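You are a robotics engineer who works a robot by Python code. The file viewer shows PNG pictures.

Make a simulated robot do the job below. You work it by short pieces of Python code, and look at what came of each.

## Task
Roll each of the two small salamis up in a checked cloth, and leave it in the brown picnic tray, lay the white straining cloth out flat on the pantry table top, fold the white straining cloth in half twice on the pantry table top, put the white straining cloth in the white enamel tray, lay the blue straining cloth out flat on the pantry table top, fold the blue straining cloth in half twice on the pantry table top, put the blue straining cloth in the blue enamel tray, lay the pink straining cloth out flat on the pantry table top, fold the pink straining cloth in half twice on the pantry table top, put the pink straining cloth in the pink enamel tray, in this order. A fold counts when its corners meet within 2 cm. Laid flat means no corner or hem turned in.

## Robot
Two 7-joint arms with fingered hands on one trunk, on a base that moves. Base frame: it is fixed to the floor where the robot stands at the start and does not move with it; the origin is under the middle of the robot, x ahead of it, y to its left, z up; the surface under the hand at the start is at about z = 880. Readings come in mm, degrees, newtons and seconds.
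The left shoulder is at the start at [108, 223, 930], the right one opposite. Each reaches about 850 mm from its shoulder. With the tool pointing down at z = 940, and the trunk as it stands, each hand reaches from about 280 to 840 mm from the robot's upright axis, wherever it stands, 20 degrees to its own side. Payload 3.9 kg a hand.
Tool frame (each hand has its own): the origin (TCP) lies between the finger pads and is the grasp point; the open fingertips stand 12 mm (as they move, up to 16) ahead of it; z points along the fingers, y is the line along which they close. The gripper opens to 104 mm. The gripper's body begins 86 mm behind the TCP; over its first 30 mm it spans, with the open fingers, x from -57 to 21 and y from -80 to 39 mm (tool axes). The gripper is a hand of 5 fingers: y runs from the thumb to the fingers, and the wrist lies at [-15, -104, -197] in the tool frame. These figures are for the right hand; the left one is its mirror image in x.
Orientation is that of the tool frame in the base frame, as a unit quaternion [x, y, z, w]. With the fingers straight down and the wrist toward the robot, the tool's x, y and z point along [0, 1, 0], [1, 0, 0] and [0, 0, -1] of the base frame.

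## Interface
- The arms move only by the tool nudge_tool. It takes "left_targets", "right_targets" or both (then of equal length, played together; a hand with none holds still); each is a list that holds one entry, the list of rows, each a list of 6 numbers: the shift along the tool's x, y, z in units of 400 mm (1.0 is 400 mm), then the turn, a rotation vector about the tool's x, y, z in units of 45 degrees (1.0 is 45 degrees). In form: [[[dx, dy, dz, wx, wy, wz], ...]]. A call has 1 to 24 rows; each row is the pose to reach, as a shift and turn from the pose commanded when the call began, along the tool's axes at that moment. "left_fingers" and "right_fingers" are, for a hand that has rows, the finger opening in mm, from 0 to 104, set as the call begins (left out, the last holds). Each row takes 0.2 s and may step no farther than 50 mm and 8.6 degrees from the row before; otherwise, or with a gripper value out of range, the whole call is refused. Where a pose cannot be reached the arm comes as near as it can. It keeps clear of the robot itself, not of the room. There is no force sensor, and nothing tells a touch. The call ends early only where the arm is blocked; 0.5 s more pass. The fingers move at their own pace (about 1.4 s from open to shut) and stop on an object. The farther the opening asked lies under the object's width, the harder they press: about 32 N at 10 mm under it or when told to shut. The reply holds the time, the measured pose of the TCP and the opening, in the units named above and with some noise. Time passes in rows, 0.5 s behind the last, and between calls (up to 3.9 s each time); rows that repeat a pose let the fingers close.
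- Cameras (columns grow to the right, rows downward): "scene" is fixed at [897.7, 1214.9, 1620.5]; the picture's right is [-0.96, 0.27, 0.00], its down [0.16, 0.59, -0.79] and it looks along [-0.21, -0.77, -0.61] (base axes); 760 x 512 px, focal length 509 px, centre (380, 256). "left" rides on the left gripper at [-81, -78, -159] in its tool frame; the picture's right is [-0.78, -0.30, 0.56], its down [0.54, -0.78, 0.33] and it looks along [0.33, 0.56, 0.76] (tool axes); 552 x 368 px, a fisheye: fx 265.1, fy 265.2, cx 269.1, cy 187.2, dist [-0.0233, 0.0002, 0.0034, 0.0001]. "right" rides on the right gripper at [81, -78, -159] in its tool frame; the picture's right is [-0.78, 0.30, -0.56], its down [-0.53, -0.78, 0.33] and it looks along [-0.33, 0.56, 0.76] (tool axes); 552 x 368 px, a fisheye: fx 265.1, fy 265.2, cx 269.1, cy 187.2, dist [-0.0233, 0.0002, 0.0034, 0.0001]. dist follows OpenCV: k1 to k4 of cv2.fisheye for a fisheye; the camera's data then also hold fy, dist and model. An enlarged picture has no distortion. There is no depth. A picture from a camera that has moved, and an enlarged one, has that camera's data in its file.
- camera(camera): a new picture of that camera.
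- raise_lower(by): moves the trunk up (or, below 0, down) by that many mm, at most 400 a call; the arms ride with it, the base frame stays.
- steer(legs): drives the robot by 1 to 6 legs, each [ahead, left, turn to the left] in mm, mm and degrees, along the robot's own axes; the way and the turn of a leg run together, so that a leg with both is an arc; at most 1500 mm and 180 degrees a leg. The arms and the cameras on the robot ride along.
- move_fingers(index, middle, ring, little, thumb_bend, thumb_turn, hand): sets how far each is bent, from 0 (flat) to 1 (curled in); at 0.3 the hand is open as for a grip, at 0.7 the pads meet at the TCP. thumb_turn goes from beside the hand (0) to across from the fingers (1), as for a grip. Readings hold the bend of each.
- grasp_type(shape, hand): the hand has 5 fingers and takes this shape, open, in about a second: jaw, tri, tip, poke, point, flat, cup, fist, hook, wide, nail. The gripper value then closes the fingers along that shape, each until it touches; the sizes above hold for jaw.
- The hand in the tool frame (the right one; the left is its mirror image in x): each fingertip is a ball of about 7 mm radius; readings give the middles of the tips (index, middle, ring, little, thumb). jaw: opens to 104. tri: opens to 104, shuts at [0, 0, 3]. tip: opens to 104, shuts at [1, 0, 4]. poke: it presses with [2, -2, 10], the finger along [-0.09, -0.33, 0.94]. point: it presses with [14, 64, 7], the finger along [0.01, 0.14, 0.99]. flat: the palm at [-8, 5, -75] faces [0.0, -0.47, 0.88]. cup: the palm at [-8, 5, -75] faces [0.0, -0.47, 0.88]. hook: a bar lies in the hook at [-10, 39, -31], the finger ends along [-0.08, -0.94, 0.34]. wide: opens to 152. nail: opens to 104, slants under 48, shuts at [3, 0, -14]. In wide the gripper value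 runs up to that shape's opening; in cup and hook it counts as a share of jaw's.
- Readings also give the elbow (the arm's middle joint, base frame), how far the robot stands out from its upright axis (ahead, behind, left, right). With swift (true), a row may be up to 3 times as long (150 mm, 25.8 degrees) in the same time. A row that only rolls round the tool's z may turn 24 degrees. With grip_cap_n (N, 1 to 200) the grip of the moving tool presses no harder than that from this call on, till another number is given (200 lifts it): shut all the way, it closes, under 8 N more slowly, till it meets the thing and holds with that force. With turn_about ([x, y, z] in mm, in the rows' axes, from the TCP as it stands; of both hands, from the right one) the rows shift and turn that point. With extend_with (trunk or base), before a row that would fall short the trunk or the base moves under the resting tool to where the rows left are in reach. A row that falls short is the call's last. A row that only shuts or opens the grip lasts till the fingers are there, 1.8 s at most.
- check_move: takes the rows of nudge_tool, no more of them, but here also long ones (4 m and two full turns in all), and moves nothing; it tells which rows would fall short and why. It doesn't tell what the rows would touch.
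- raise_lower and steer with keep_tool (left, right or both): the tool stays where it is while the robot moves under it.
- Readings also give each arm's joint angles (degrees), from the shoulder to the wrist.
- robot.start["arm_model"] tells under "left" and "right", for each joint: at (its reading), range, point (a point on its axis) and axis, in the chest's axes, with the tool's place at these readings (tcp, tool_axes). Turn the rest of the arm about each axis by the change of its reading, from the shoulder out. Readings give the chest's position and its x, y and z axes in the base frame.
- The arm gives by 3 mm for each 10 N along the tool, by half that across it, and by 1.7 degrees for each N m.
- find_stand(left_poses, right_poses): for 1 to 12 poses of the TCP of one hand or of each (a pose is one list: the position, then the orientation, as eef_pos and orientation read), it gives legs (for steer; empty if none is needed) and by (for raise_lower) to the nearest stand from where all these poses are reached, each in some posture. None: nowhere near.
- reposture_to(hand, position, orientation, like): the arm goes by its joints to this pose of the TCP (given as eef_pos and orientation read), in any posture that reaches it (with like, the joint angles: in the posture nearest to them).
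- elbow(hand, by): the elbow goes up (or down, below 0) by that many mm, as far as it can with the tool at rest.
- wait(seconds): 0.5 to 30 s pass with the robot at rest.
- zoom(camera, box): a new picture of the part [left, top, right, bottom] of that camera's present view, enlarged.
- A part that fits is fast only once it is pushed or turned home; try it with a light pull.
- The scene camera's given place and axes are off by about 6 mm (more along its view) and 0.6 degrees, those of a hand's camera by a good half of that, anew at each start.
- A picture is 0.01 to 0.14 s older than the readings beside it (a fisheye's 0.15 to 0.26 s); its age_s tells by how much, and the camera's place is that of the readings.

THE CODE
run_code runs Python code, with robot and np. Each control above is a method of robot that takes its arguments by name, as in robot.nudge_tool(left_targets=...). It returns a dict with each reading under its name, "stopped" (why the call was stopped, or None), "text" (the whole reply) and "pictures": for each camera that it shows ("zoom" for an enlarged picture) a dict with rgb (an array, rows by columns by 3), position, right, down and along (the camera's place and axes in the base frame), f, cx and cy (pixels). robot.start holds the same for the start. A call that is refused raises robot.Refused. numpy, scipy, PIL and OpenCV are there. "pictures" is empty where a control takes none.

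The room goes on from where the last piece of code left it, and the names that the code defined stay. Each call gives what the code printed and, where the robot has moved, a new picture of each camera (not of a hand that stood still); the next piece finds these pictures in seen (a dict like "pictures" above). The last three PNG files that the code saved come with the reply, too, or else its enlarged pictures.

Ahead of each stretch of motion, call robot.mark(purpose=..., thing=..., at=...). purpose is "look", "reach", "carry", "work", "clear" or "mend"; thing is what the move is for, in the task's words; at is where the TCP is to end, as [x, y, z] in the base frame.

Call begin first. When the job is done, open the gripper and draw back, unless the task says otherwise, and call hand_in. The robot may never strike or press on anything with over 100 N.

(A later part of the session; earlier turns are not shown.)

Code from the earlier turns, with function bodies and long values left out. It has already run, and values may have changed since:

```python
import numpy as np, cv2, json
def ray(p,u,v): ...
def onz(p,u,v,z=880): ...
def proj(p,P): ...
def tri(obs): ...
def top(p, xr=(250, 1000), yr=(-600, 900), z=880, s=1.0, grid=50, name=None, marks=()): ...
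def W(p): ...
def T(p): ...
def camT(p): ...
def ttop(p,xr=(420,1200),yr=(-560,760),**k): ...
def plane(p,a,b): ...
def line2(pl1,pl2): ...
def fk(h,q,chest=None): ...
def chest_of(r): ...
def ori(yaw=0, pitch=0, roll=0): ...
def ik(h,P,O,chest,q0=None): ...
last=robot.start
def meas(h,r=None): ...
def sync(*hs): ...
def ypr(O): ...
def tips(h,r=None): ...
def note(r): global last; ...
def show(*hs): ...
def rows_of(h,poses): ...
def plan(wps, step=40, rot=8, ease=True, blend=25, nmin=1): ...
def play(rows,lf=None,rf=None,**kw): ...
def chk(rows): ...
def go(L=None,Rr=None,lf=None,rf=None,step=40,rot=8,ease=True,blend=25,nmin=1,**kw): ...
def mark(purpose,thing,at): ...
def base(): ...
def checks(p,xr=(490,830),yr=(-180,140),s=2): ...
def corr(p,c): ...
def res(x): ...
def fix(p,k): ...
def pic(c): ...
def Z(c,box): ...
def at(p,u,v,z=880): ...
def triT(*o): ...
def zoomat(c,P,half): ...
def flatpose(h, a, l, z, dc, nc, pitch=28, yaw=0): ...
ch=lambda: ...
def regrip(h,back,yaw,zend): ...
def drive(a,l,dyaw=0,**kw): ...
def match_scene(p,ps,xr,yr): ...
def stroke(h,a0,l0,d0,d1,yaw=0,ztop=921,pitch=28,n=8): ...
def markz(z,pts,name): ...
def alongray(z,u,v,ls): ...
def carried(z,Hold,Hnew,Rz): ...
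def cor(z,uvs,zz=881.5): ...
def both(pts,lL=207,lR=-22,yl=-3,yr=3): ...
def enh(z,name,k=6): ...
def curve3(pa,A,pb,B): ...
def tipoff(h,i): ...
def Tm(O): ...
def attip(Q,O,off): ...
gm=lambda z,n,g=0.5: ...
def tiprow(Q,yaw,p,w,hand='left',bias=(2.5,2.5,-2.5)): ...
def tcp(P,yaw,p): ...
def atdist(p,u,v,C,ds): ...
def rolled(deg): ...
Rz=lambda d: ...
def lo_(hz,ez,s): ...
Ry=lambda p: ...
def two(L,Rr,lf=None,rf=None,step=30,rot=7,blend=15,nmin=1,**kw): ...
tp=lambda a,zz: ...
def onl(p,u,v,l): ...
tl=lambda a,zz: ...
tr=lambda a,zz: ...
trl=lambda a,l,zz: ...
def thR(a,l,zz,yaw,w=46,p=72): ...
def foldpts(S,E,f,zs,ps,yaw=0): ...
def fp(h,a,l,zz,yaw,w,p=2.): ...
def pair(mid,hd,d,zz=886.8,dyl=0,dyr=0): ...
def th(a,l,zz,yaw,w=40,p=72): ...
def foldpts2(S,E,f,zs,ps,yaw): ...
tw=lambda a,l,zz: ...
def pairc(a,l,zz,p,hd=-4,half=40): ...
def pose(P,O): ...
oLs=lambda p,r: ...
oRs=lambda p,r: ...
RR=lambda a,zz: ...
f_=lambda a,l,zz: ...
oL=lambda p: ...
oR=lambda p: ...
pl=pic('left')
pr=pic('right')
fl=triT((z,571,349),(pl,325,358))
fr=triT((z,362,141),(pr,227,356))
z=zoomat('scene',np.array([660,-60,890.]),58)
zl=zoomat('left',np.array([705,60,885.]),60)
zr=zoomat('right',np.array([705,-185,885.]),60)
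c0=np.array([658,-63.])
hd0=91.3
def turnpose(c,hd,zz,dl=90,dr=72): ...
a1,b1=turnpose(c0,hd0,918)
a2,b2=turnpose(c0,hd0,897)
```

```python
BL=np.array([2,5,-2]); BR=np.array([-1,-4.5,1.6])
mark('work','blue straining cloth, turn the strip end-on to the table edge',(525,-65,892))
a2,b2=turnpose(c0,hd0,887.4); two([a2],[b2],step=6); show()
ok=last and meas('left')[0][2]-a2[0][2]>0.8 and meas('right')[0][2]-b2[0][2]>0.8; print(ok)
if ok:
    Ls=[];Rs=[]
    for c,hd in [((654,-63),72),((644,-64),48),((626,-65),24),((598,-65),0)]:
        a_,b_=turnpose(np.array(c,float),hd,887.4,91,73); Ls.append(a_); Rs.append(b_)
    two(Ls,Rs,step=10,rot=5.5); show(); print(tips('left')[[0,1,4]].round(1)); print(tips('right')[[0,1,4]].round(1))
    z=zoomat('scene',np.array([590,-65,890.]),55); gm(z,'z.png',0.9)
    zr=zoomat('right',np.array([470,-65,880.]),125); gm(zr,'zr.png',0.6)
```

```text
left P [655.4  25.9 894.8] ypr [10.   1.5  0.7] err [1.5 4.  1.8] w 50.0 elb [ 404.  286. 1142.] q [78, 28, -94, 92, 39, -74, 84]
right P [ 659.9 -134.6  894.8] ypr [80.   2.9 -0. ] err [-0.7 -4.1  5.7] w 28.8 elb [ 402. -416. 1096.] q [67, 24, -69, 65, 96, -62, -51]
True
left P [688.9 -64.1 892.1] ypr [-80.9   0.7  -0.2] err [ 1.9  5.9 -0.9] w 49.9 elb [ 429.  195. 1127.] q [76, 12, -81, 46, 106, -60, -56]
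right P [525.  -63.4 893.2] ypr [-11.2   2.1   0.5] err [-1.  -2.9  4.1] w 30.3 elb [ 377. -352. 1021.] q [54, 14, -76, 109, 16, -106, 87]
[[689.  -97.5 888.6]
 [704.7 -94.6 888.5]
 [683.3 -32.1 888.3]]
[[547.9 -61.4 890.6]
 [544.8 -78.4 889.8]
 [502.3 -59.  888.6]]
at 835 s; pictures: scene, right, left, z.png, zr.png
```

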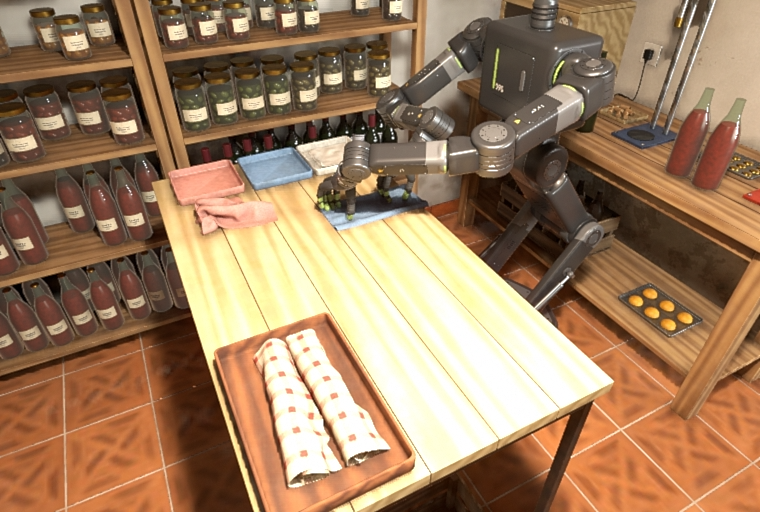

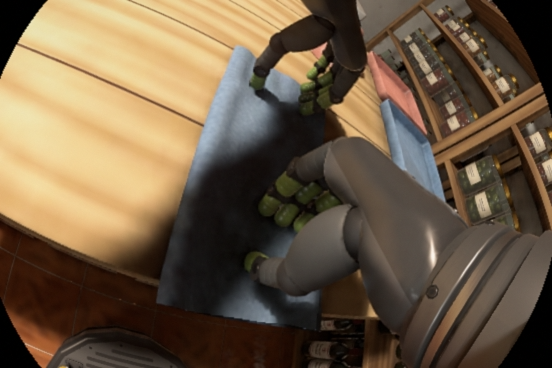

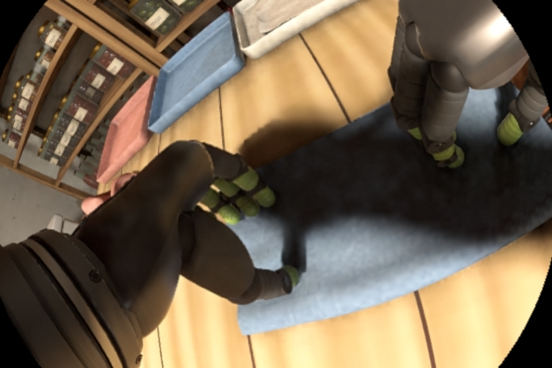

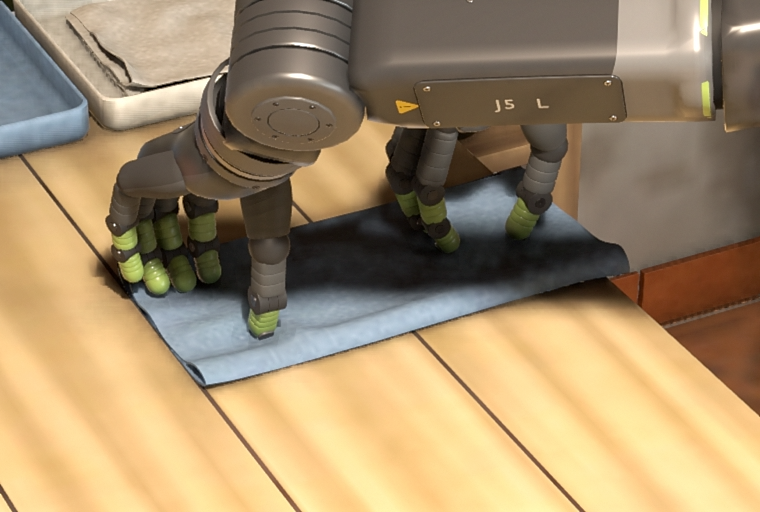

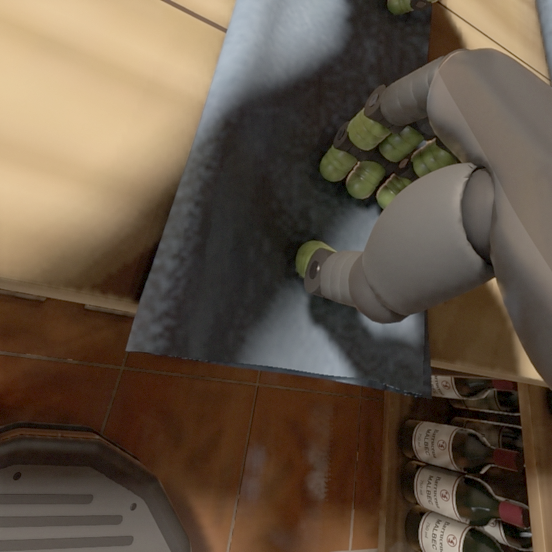

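```python
n=cor(zr,[(126,350),(431,397)],881); e=cor(zr,[(138,302),(432,359)],880); print(n.tolist(),e.tolist(),cor(z,[(206,386),(629,271)],882).tolist())
ov=(e[:,0]-n[:,0]); print(ov)
d=26.5-ov.mean(); dh=np.degrees((ov[0]-ov[1])/136); print(d,dh)
```

```text
[[459.9, -0.5], [459.6, -139.8]] [[474.8, 0.6], [475.7, -141.3]] [[729.7, 2.2], [461.3, 4.5]]
[14.9 16.1]
11.0 -0.5055509957036388
at 835 s; pictures: none, as the robot has not moved
```

```python
a_,b_=turnpose(np.array([587,-65.]),0,887.6,91,73); two([a_],[b_],step=6)
PL,OL=meas('left'); PR,OR=meas('right')
YL=-24;YR=24
mark('reach','blue straining cloth, corners of the near end',(464,-68,890))
BL=np.array([2,5.5,-1]); BR=np.array([-1.2,-3.8,2])
two([(PL+[-2,2,22],ori(-78,4)),((595,10,945),ori(-52,20)),((490,22,940),ori(-32,46)),((432,0,897),ori(YL,68)),th(430,-10,848,YL),th(458,-22,849,YL)],
    [(PR+[-2,-2,22],ori(-8,5)),((485,-105,930),ori(6,24)),((455,-135,925),ori(18,48)),((432,-136,897),ori(YR,68)),th(432,-126,848,YR),th(460,-114,849,YR)],step=26,rot=7.8,blend=8,lf=40,rf=40)
show(); print(tips('left')[4].round(1),tips('right')[4].round(1))
zl=zoomat('left',np.array([458,-68,872.]),110); gm(zl,'zl.png',0.6)
zr=zoomat('right',np.array([458,-68,872.]),110); gm(zr,'zr.png',0.6)
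z=zoomat('scene',np.array([590,-65,890.]),55); gm(z,'z.png',0.9)
```

```text
left P [461.1 -24.6 876.5] ypr [-24.1  71.1   0.6] err [ 0.2  5.1 -0.6] w 40.0 elb [  3. 209. 906.] q [-23, 12, -24, 108, 5, 27, -5]
right P [ 463.9 -112.1  878. ] ypr [23.8 72.2  0.2] err [-2.3 -4.1  3.9] w 38.7 elb [ 290. -473.  994.] q [42, 36, -114, 106, -86, -85, 122]
[455.8 -20.7 848.7] [ 459.  -113.8  850.6]
at 840 s; pictures: scene, right, left, zl.png, zr.png, z.png
```

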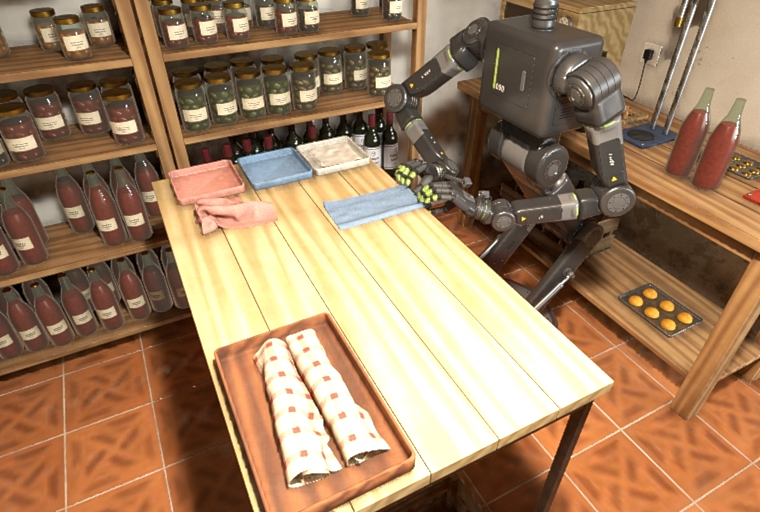

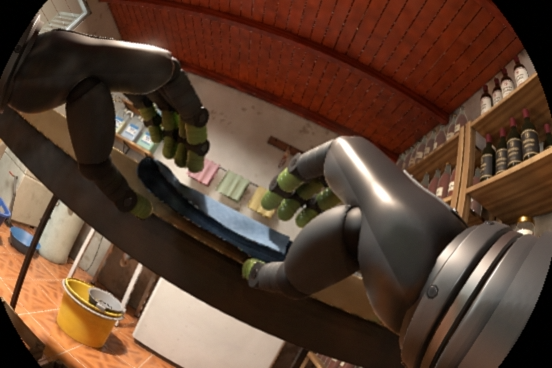

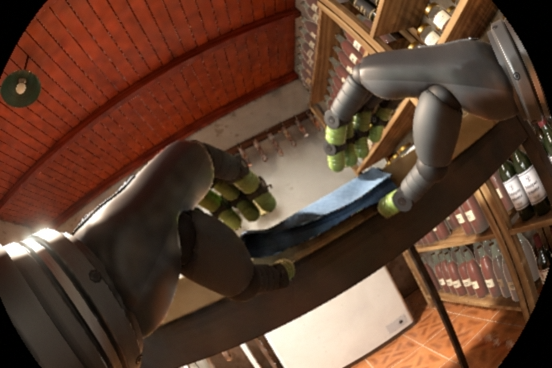

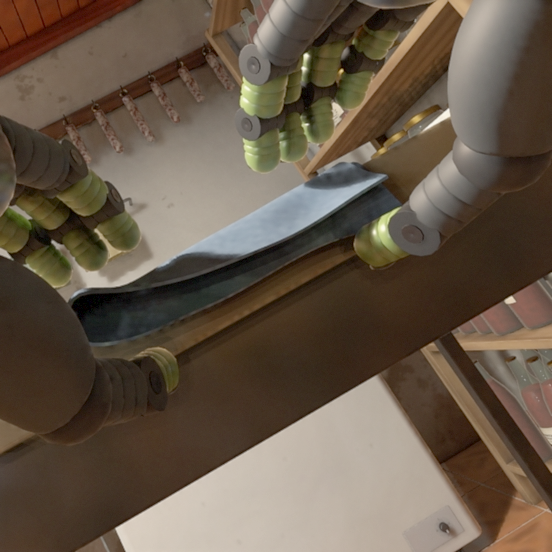

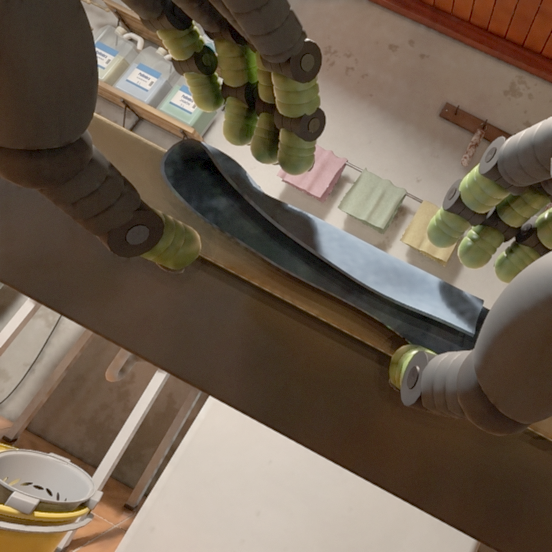

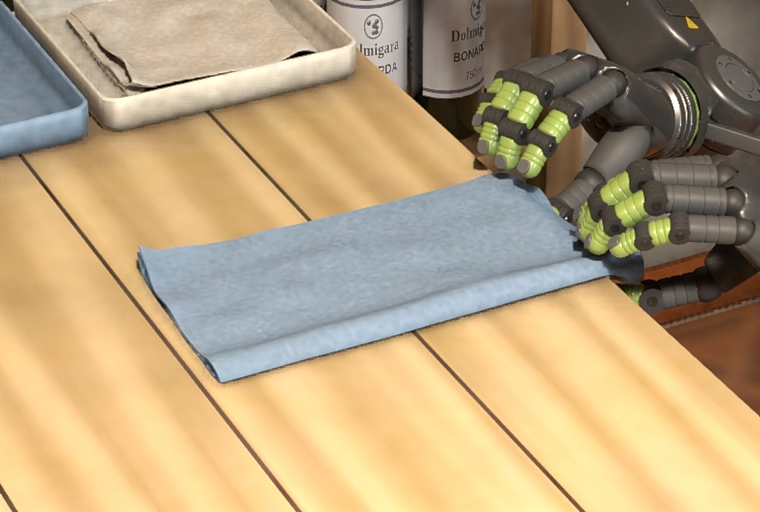

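```python
zl2=zoomat('left',np.array([460,-120,866.]),32); gm(zl2,'zl.png',0.6)
zr2=zoomat('right',np.array([460,-118,862.]),40); gm(zr2,'zr.png',0.5)
zr3=zoomat('right',np.array([458,-15,866.]),36); gm(zr3,'zr3.png',0.5)
print('top corner',triT((zl,388,176),(zr,474,335)))
```

```text
top corner (array([ 449.7, -129.3,  869.2]), [0.7, 0.7])
at 840 s; pictures: zl.png, zr.png, zr3.png
```

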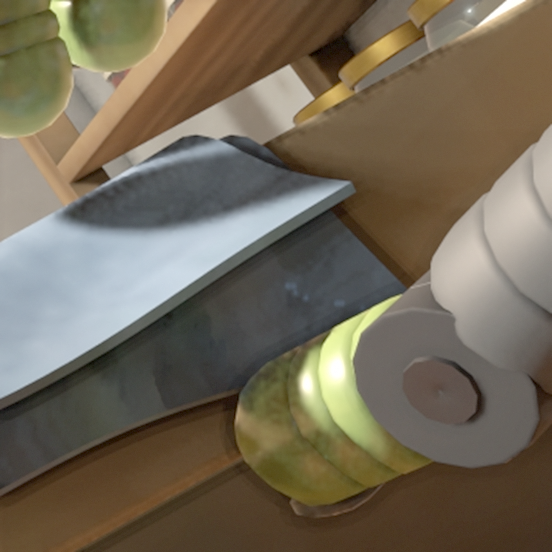

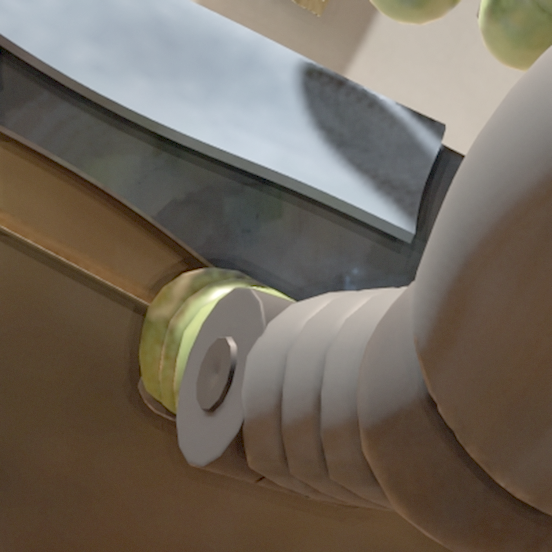

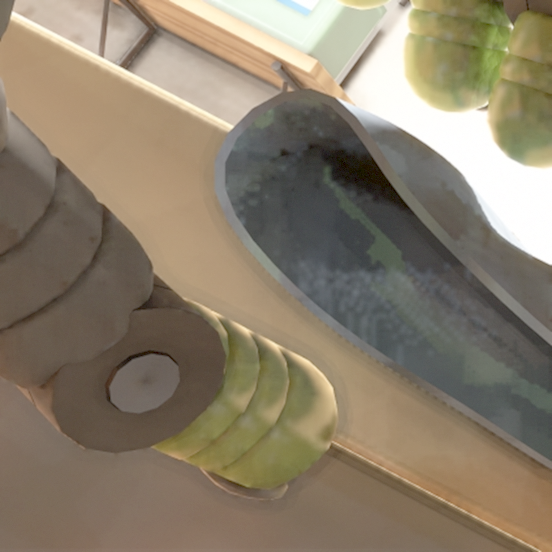

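```python
BL=np.array([0.5,5.2,-0.6]); BR=np.array([-2.2,-4,3.8])
two([th(461.5,-21,851,YL),th(462,-19,858,YL),th(462,-17,866,YL),th(462,-17,866,YL)],[th(455,-112,844,YR),th(457,-98,840,28),th(465,-84,841,32),th(465.5,-83,846,32)],step=8,rot=5,blend=2)
two([((464.5,-18,893),ori(YL,72))],None,lf=0,grip_cap_n=14,nmin=6)
show(); print(tips('left').round(1),tips('right')[4].round(1))
zl2=zoomat('left',np.array([460,-85,866.]),60); gm(zl2,'zl.png',0.6)
zr2=zoomat('right',np.array([460,-75,866.]),90); gm(zr2,'zr.png',0.5)
```

```text
left P [464.1 -17.7 893.2] ypr [-24.1  71.1   0.6] err [ 0.1  5.5 -0.4] w 0.0 elb [  3. 216. 910.] q [-23, 13, -23, 111, 5, 24, -4]
right P [472.  -79.9 872.3] ypr [31.3 72.1 -0.1] err [-0.3 -3.8  3. ] w 38.7 elb [ 311. -458. 1001.] q [45, 33, -115, 103, -87, -79, 127]
[[466.5 -26.8 896.3]
 [474.1  -8.8 893. ]
 [475.4   7.2 893.7]
 [472.2  25.3 899.3]
 [465.8 -19.5 882.9]] [467.5 -82.4 844.9]
at 846 s; pictures: scene, right, left, zl.png, zr.png
```

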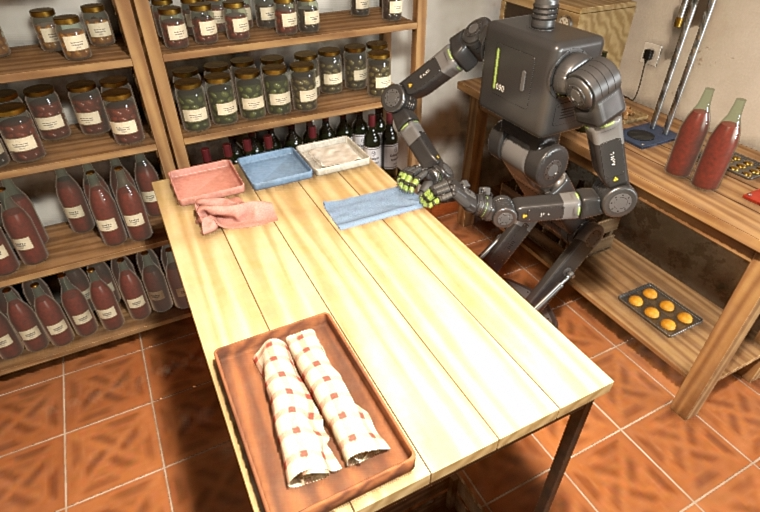

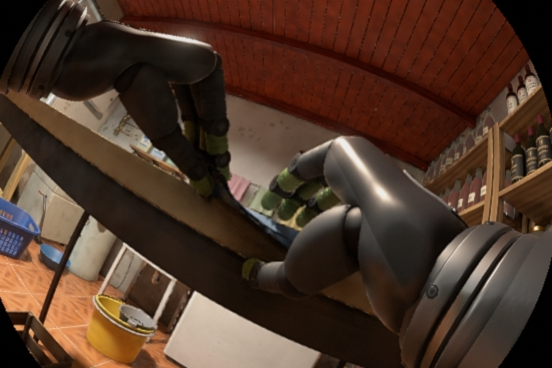

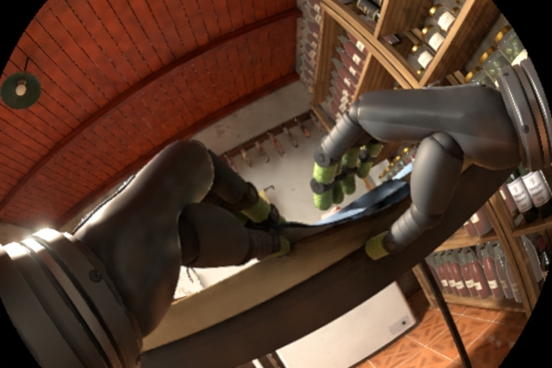

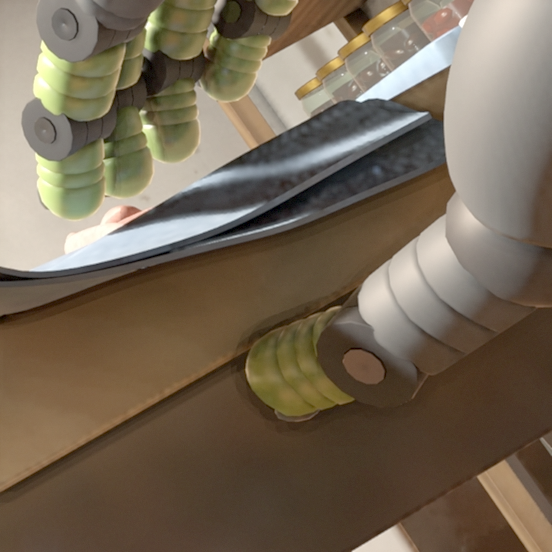

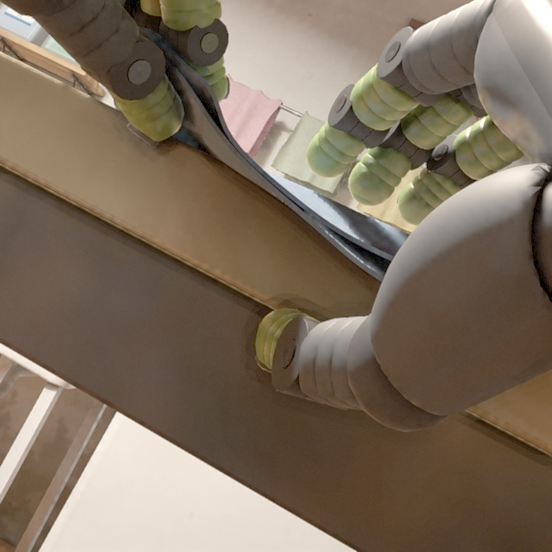

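```python
BR=np.array([-0.8,-3.8,3])
two(None,[th(463,-84,848,32),th(463,-88,863,31),th(463.5,-102,867,28),th(464,-116,868,YR)],step=8,rot=5,blend=2)
show('right'); print(tips('right')[4].round(1))
zl2=zoomat('left',np.array([458,-115,878.]),36); gm(zl2,'zl.png',0.6)
zr2=zoomat('right',np.array([458,-115,878.]),45); gm(zr2,'zr.png',0.5)
z=zoomat('scene',np.array([465,-115,885.]),20); gm(z,'z.png',0.9)
```

```text
right P [ 468.5 -112.5  894.9] ypr [23.7 72.1  0.2] err [-1.3 -2.5  2.8] w 38.7 elb [ 296. -482. 1006.] q [44, 37, -113, 110, -84, -84, 120]
[ 463.6 -114.2  867.5]
at 848 s; pictures: scene, right, zl.png, zr.png, z.png
```

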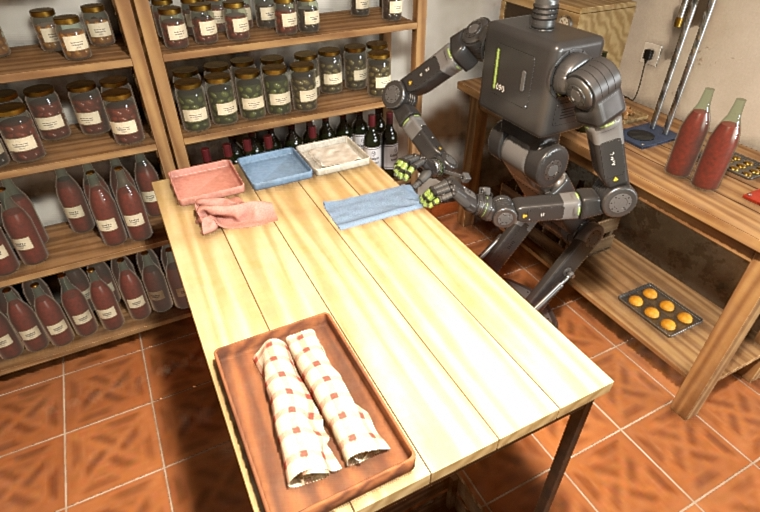

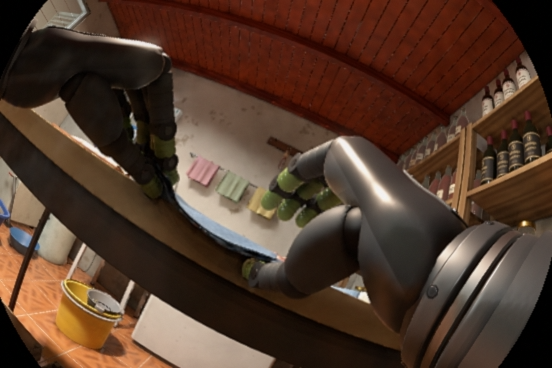

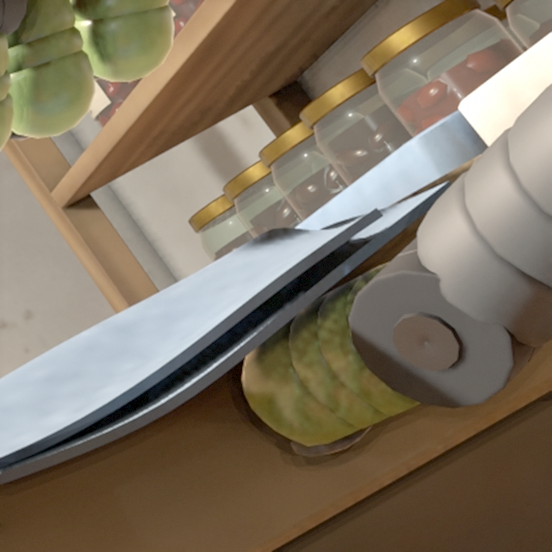

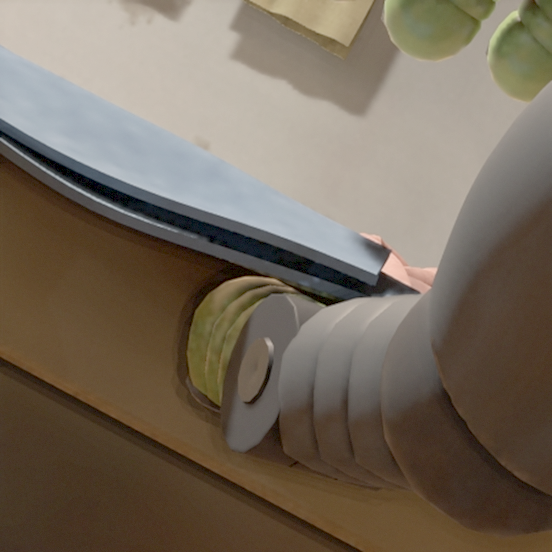

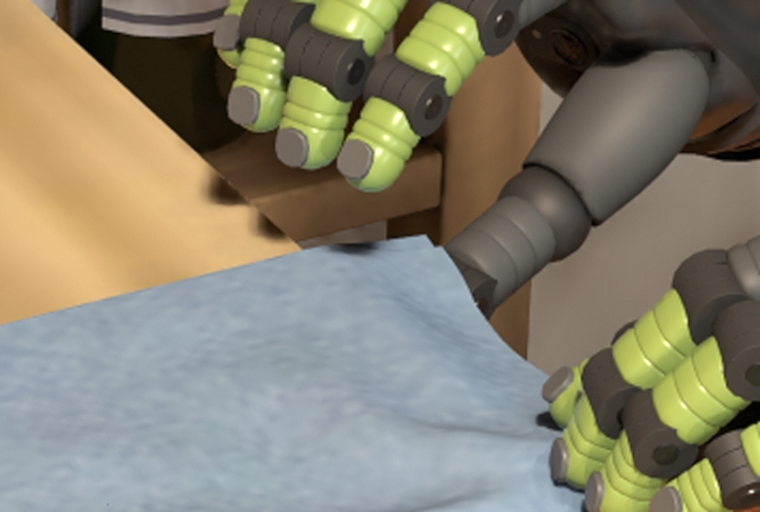

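```python
print(triT((zl2,381,212),(zr2,378,281)))
two(None,[((465,-113.5,893.5),ori(YR,72))],rf=0,grip_cap_n=14,nmin=6)
show(); print(tips('left').round(1)); print(tips('right').round(1))
z=zoomat('scene',np.array([590,-65,890.]),55); gm(z,'z.png',0.9)
zl=zoomat('left',np.array([458,-68,885.]),100); gm(zl,'zl.png',0.55)
```

```text
(array([ 445.1, -125.4,  878.3]), [1.7, 1.7])
left P [464.  -17.5 893.2] ypr [-24.3  71.1   0.7] err [ 0.   5.7 -0.4] w 0.0 elb [  2. 218. 909.] q [-23, 13, -23, 111, 5, 24, -4]
right P [ 465.1 -112.9  893.8] ypr [23.6 72.1  0.2] err [-0.7 -3.2  3.3] w 0.3 elb [ 295. -479. 1002.] q [43, 37, -114, 110, -85, -85, 120]
[[466.8 -26.5 896.6]
 [474.1  -8.6 893.1]
 [475.4   7.4 893.7]
 [472.3  25.5 899.3]
 [465.7 -19.3 882.9]]
[[ 469.1 -106.4  897.9]
 [ 476.1 -121.2  894.7]
 [ 476.9 -138.2  892.2]
 [ 472.1 -156.4  898.2]
 [ 466.9 -112.5  884.2]]
at 851 s; pictures: scene, right, z.png, zl.png
```

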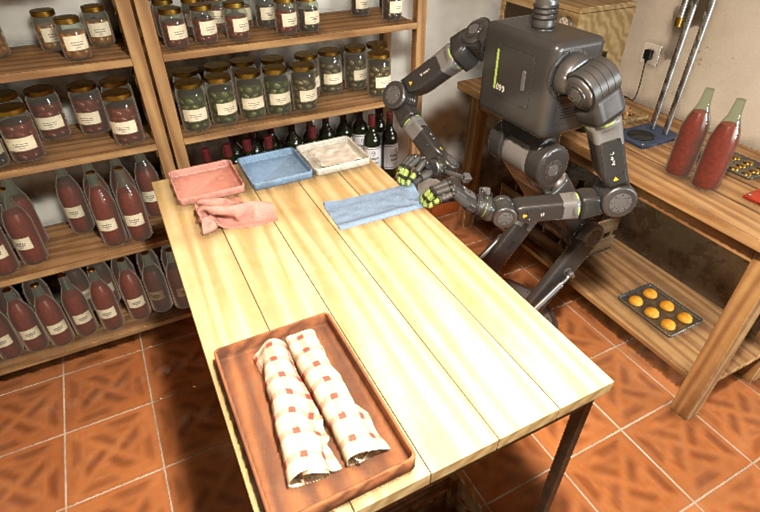

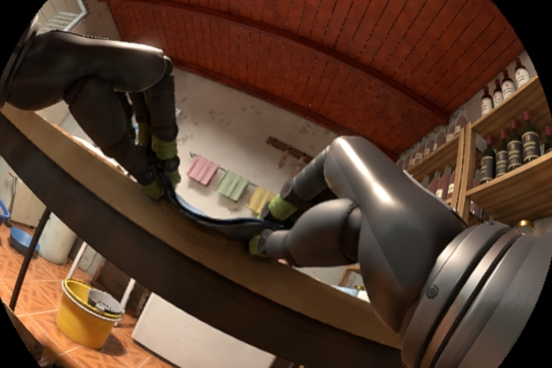

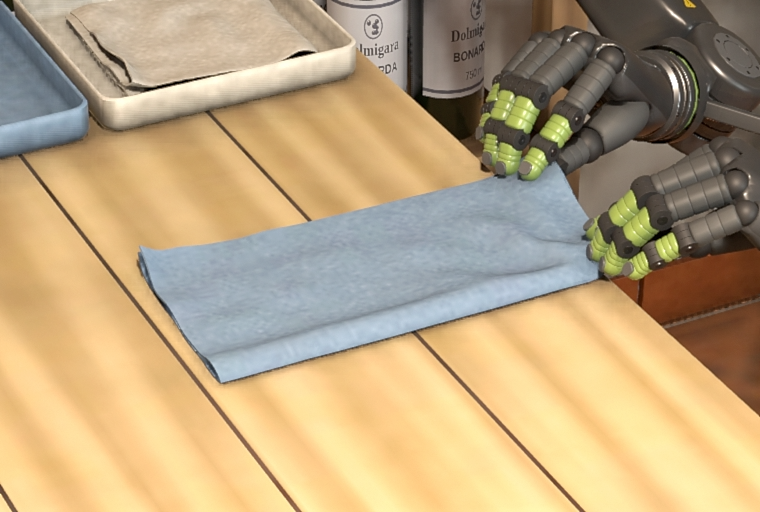

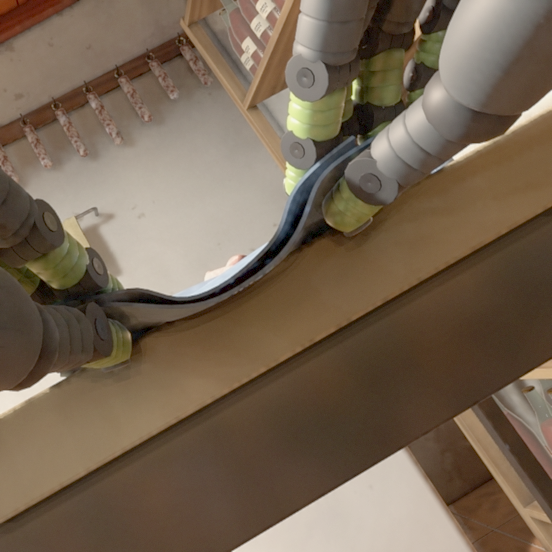

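```python
far=cor(z,[(222,381),(137,262)],883); print(far.tolist(), cor(z,[(590,284),(490,178),(310,219),(416,331)],883).tolist())
BL=np.array([1.5,5,-1.3]); BR=np.array([-0.7,-3.6,2.2])
SL,EL=(463,-16),(far[0][0]-22,-16); SR,ER=(464,-115),(far[1][0]-22,-116); print(EL,ER)
f=[0.02,0.18,0.46,0.75,0.86]; zs=[915,953,965,942,928]; ps=[62,38,8,-10,-15]
mark('work','blue straining cloth, second fold',(695,-66,905))
two(foldpts2(SL,EL,f,zs,ps,YL),foldpts2(SR,ER,f,zs,ps,YR),step=17,rot=6.5,blend=15)
show()
z=zoomat('scene',np.array([640,-65,895.]),42); gm(z,'z.png',0.8)
pl=pic('left'); pr=pic('right')
```

```text
[[720.5, 3.1], [716.0, -133.9]] [[489.9, 7.9], [482.6, -127.5], [603.9, -132.8], [602.9, 6.6]]
(np.float64(698.5), -16) (np.float64(694.0), -116)
left P [665.8 -15.4 925.9] ypr [ -1.2 -15.5 -23. ] err [ 1.8  5.6 -3.4] w 0.0 elb [ 364.  208. 1006.] q [49, 12, -30, 78, 42, -85, 34]
right P [ 662.  -116.5  928.4] ypr [  1.  -14.8  24.5] err [-0.5 -4.3  2.6] w 0.3 elb [ 412. -440. 1185.] q [87, 30, -100, 80, 84, -45, 57]
at 855 s; pictures: scene, right, left, z.png
```

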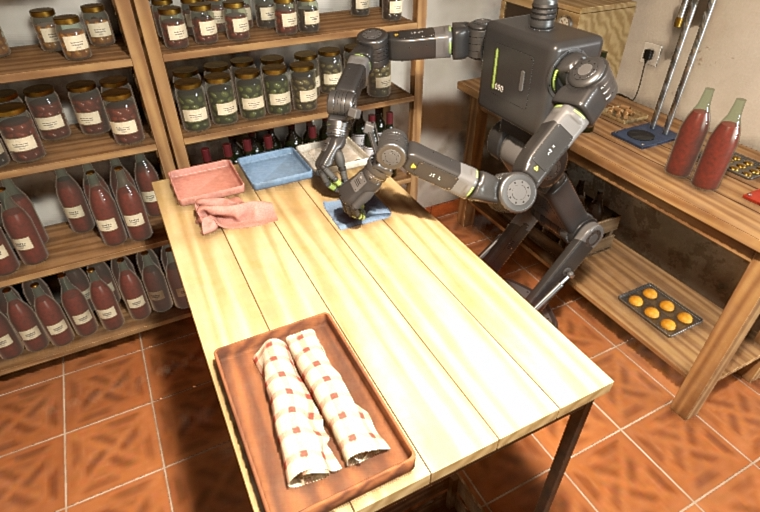

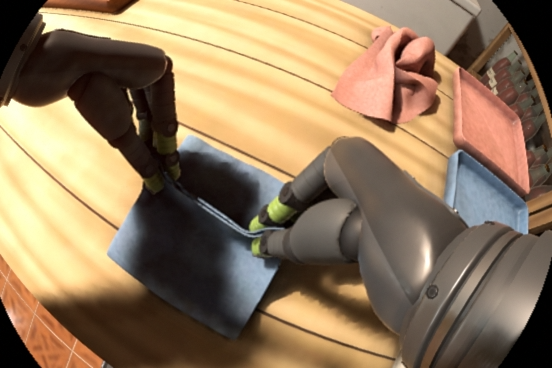

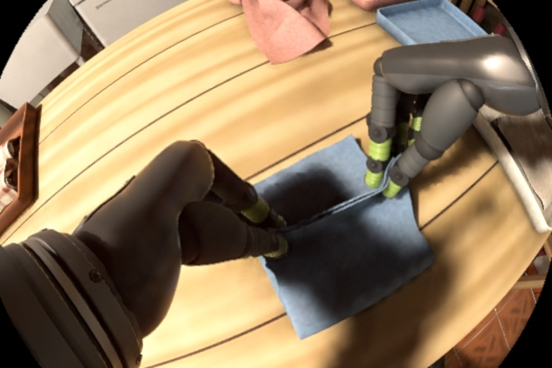

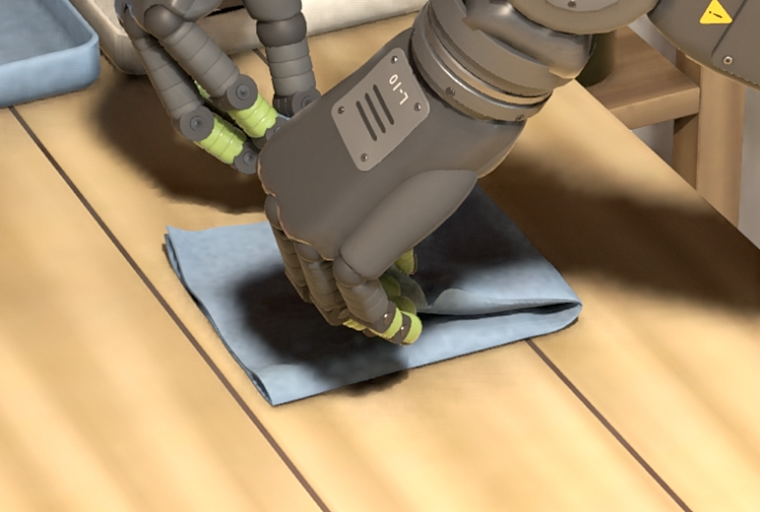

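```python
FLc=triT((z,273,404),(pr,189,135)); FRc=triT((z,167,225),(pl,352,135)); print(FLc,FRc)
print('foldL',triT((z,581,306),(pl,302,339)),'foldR',triT((pr,235,338),(pl,433,257)))
BL=np.array([1.8,5.6,-3]); BR=np.array([-0.5,-4.2,2.4])
oL=lambda p:Ry(p-72)@ori(YL,72); oR=lambda p:Ry(p-72)@ori(YR,72)
two([((686,-18,917),oL(-17)),((701,-19,907.5),oL(-18))],[((682,-116,917),oR(-17)),((697,-116,907.5),oR(-18))],step=9,blend=5)
show()
z=zoomat('scene',np.array([640,-65,895.]),42); gm(z,'z.png',0.7)
pl=pic('left'); pr=pic('right')
```

```text
(array([722.1,   1.1, 881.8]), [1.6, 1.6]) (array([ 714.9, -130. ,  896.3]), [0.2, 0.2])
foldL (array([574.9,   1.8, 888.1]), [0.0, 0.0]) foldR (array([ 575.6, -134.8,  896.3]), [0.8, 0.8])
left P [700.6 -18.5 906.1] ypr [ -0.4 -18.5 -23.1] err [ 1.4  6.1 -4.4] w 0.0 elb [ 388.  186. 1032.] q [55, 8, -31, 61, 43, -81, 27]
right P [ 696.4 -116.3  907.6] ypr [ -0.4 -18.1  24.2] err [-1.1 -4.5  2.5] w 0.3 elb [ 423. -405. 1166.] q [83, 23, -96, 65, 92, -48, 45]
at 857 s; pictures: scene, right, left, z.png
```

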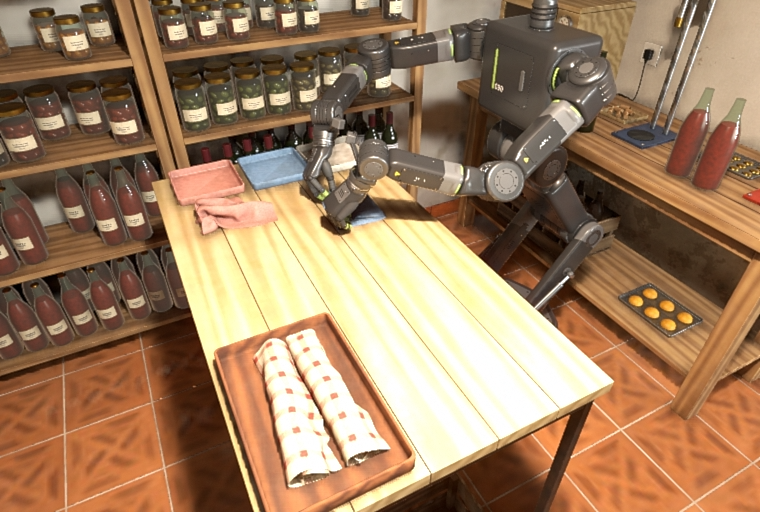

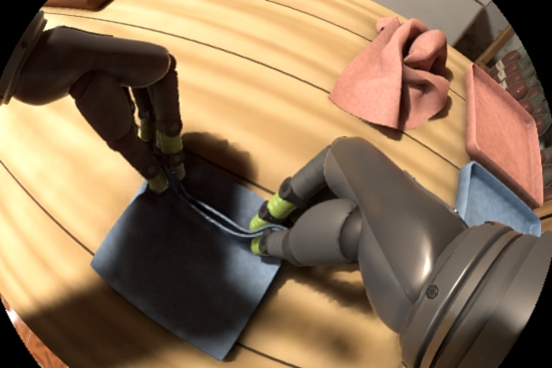

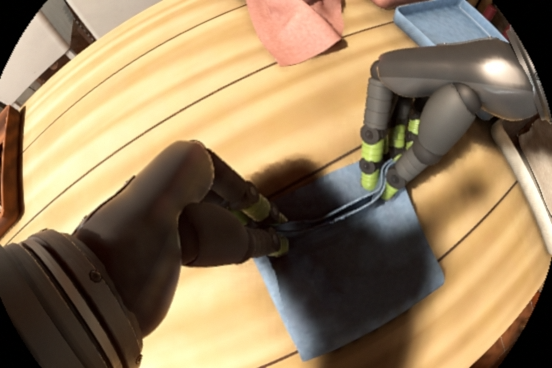

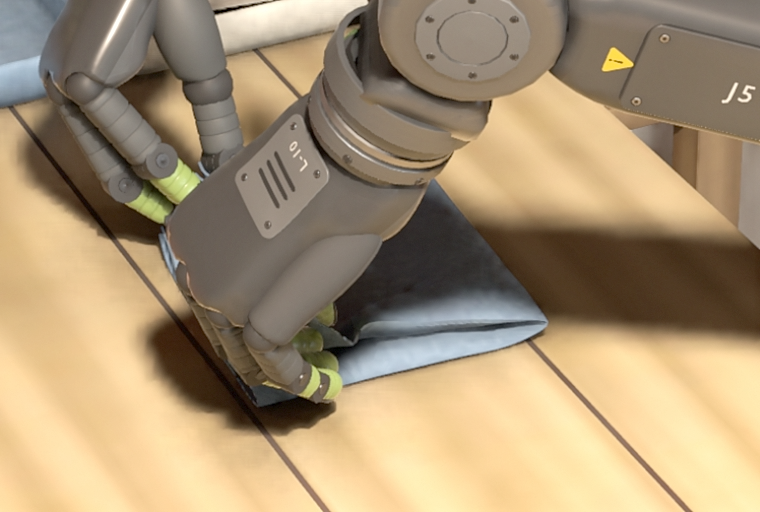

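```python
print(cor(z,[(258,406)],882.5),triT((z,548,323),(pl,304,361)),triT((pr,221,361),(pl,444,280)))
BL=np.array([1.5,6,-3.8]); BR=np.array([-1,-4.5,2.5])
mark('clear','blue straining cloth',(752,-67,945))
two([((703,-18.5,906.5),oL(-16))],[((699,-116,907),oR(-16))],lf=22,rf=22,nmin=2)
two([((721,-19,904),oL(-9)),((750,-19,902.5),oL(-3)),((755,15,945),ori(-3,3,-18))],[((717,-116,904.5),oR(-9)),((746,-116,903),oR(-3)),((748,-145,945),ori(3,3,18))],step=13,blend=6)
show()
z=zoomat('scene',np.array([660,-65,895.]),42); gm(z,'z.png',0.8)
zl=zoomat('left',np.array([700,-60,885.]),80); gm(zl,'zl.png',0.6)
zr=zoomat('right',np.array([700,-70,885.]),80); gm(zr,'zr.png',0.55)
```

```text
[[727.4   1.6]] (array([593.2,   5.2, 886.4]), [0.4, 0.4]) (array([ 587.7, -133.4,  890.4]), [0.9, 0.9])
left P [755.9  13.9 945.6] ypr [ -3.    2.  -17.3] err [ 2.4  4.9 -3.2] w 22.4 elb [ 385.  209. 1028.] q [54, 12, -32, 70, 32, -70, 29]
right P [ 749.2 -145.2  944.2] ypr [ 2.8  2.7 18.3] err [ 0.2 -4.7  1.7] w 22.4 elb [ 416. -424. 1193.] q [88, 27, -102, 73, 66, -39, 65]
at 861 s; pictures: scene, right, left, z.png, zl.png, zr.png
```

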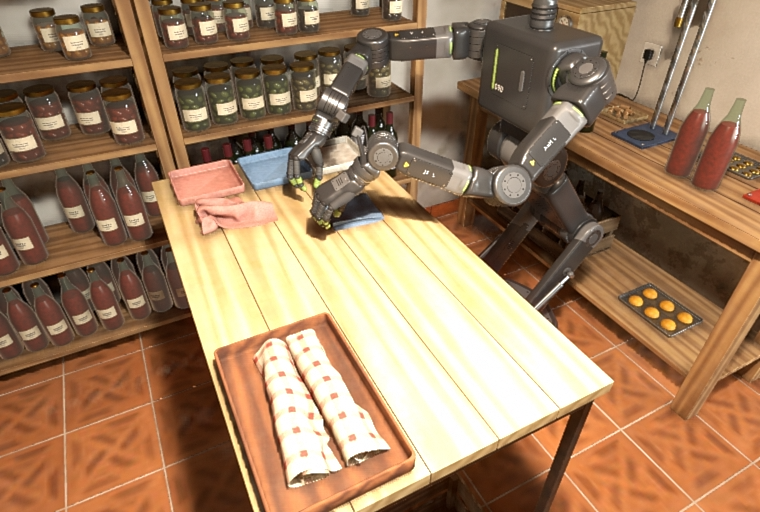

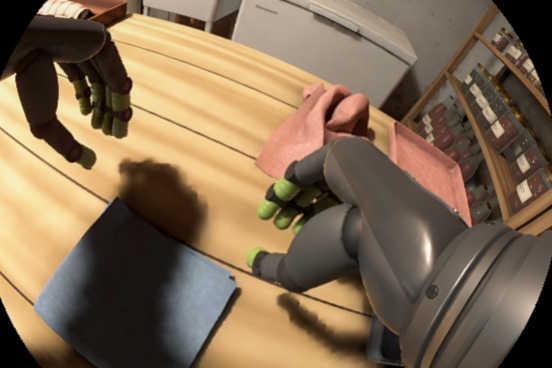

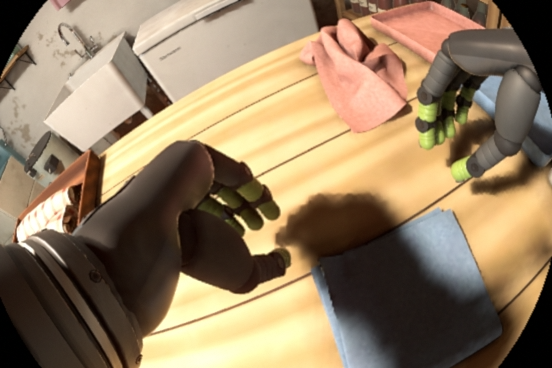

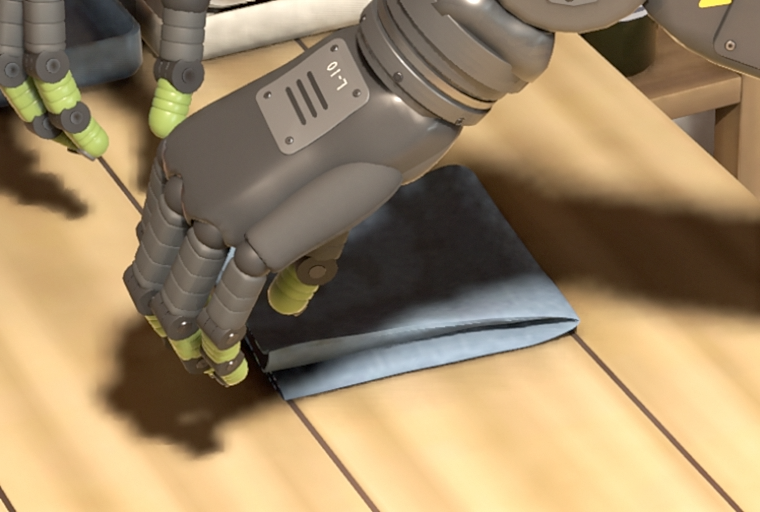

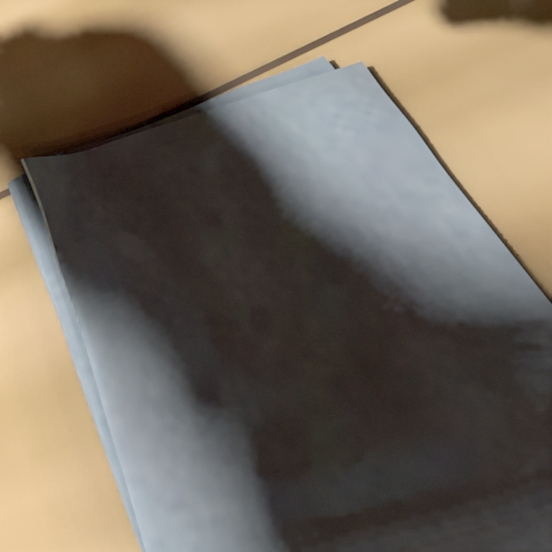

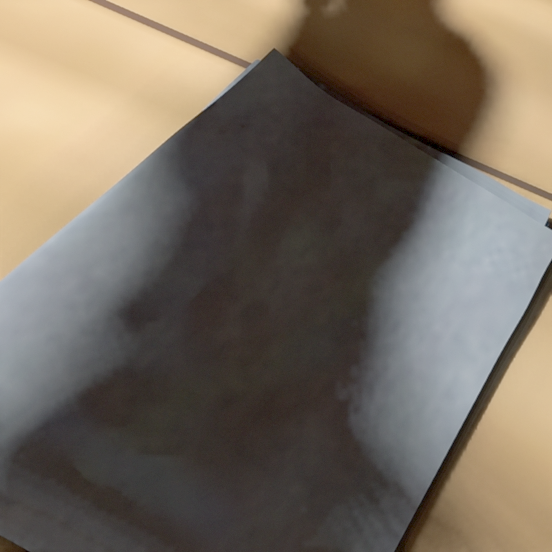

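```python
print('L top',triT((zl,22,158),(zr,274,49)),'L bottom',triT((zl,8,187),(z,286,398)))
zr2=zoomat('right',np.array([720,-130,888.]),30); gm(zr2,'zr.png',0.7)
zl2=zoomat('left',np.array([720,-130,888.]),20); gm(zl2,'zl.png',0.8)
```

```text
L top (array([739. ,  -9.6, 893.6]), [0.4, 0.4]) L bottom (array([733.7,   1.5, 883.2]), [0.3, 0.3])
at 861 s; pictures: zr.png, zl.png
```

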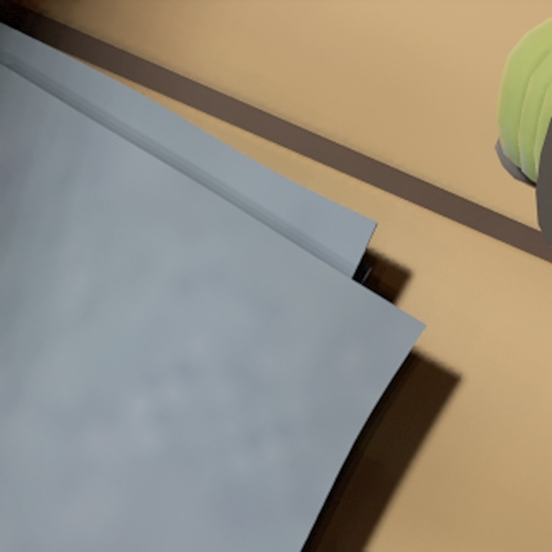

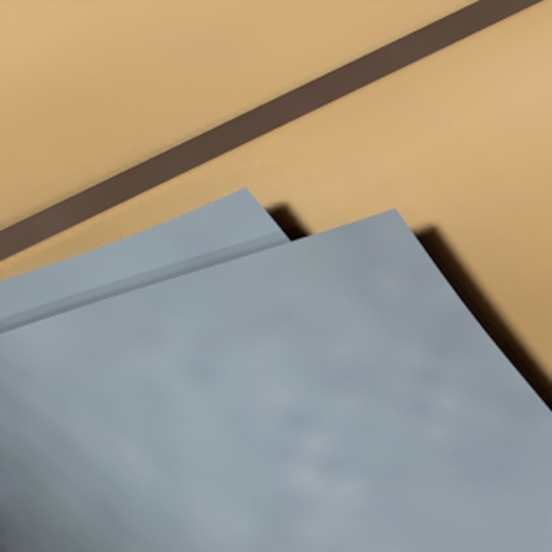

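```python
import inspect
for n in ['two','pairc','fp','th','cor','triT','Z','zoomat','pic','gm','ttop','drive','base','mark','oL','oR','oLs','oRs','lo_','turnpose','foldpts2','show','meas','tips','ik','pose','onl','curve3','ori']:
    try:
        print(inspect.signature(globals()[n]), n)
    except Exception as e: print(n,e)
p=robot.camera(camera='scene')
from PIL import Image
Image.fromarray(p['pictures']['scene']['rgb']).save('s.png')
p=robot.camera(camera='left');Image.fromarray(p['pictures']['left']['rgb']).save('l.png')
p=robot.camera(camera='right');Image.fromarray(p['pictures']['right']['rgb']).save('r.png')
```

```text
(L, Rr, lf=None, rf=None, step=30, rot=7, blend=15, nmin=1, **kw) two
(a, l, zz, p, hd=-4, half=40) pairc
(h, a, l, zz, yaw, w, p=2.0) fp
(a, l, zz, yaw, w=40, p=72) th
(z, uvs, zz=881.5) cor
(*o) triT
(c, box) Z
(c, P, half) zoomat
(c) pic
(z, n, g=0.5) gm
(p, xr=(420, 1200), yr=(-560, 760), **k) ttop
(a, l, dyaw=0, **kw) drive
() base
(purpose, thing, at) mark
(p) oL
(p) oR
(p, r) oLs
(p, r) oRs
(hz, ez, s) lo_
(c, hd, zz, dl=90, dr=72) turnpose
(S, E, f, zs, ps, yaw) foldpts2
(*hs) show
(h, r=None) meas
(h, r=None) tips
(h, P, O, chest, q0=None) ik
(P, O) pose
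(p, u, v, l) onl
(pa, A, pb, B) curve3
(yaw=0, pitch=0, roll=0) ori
at 861 s; pictures: s.png, l.png, r.png
```

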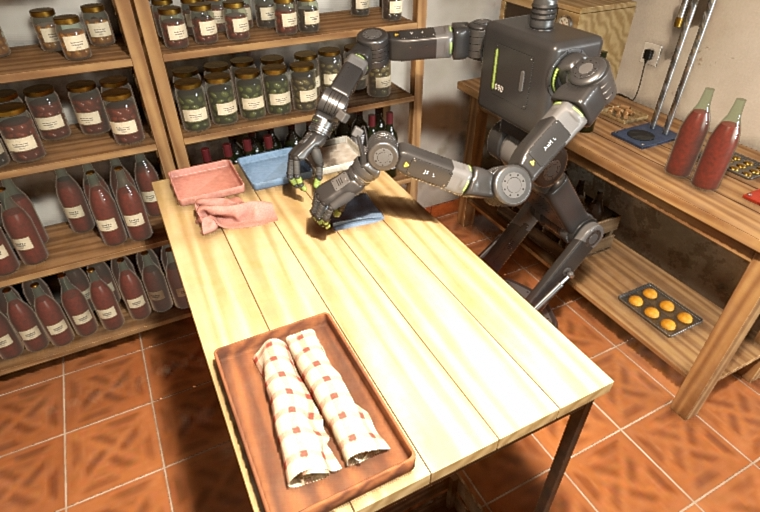

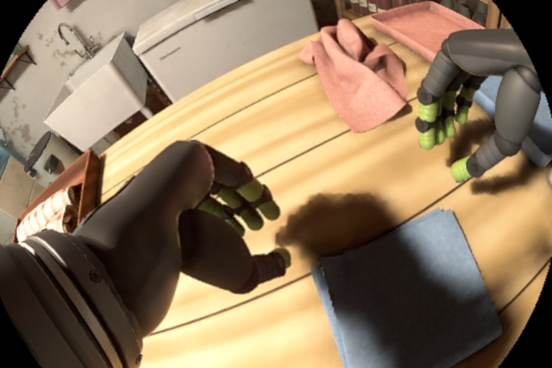

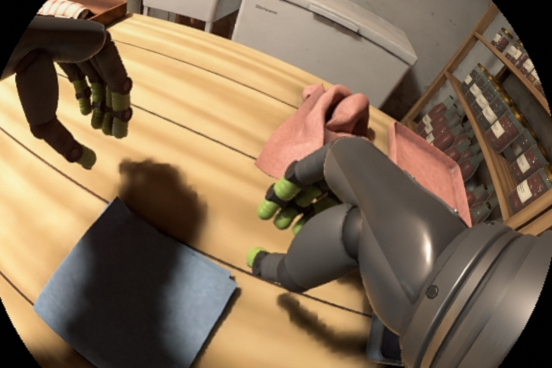

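```python
print(triT((zr2,426,326),(zl2,397,209)))
print(triT((zr2,376,224),(zl2,247,188)))
gm(zr2,'a.png',0.6); gm(zl2,'b.png',0.6)
```

```text
(array([ 720. , -146.9,  883.9]), [0.1, 0.1])
(array([ 728.1, -137.5,  883.4]), [0.0, 0.0])
at 861 s; pictures: a.png, b.png
```

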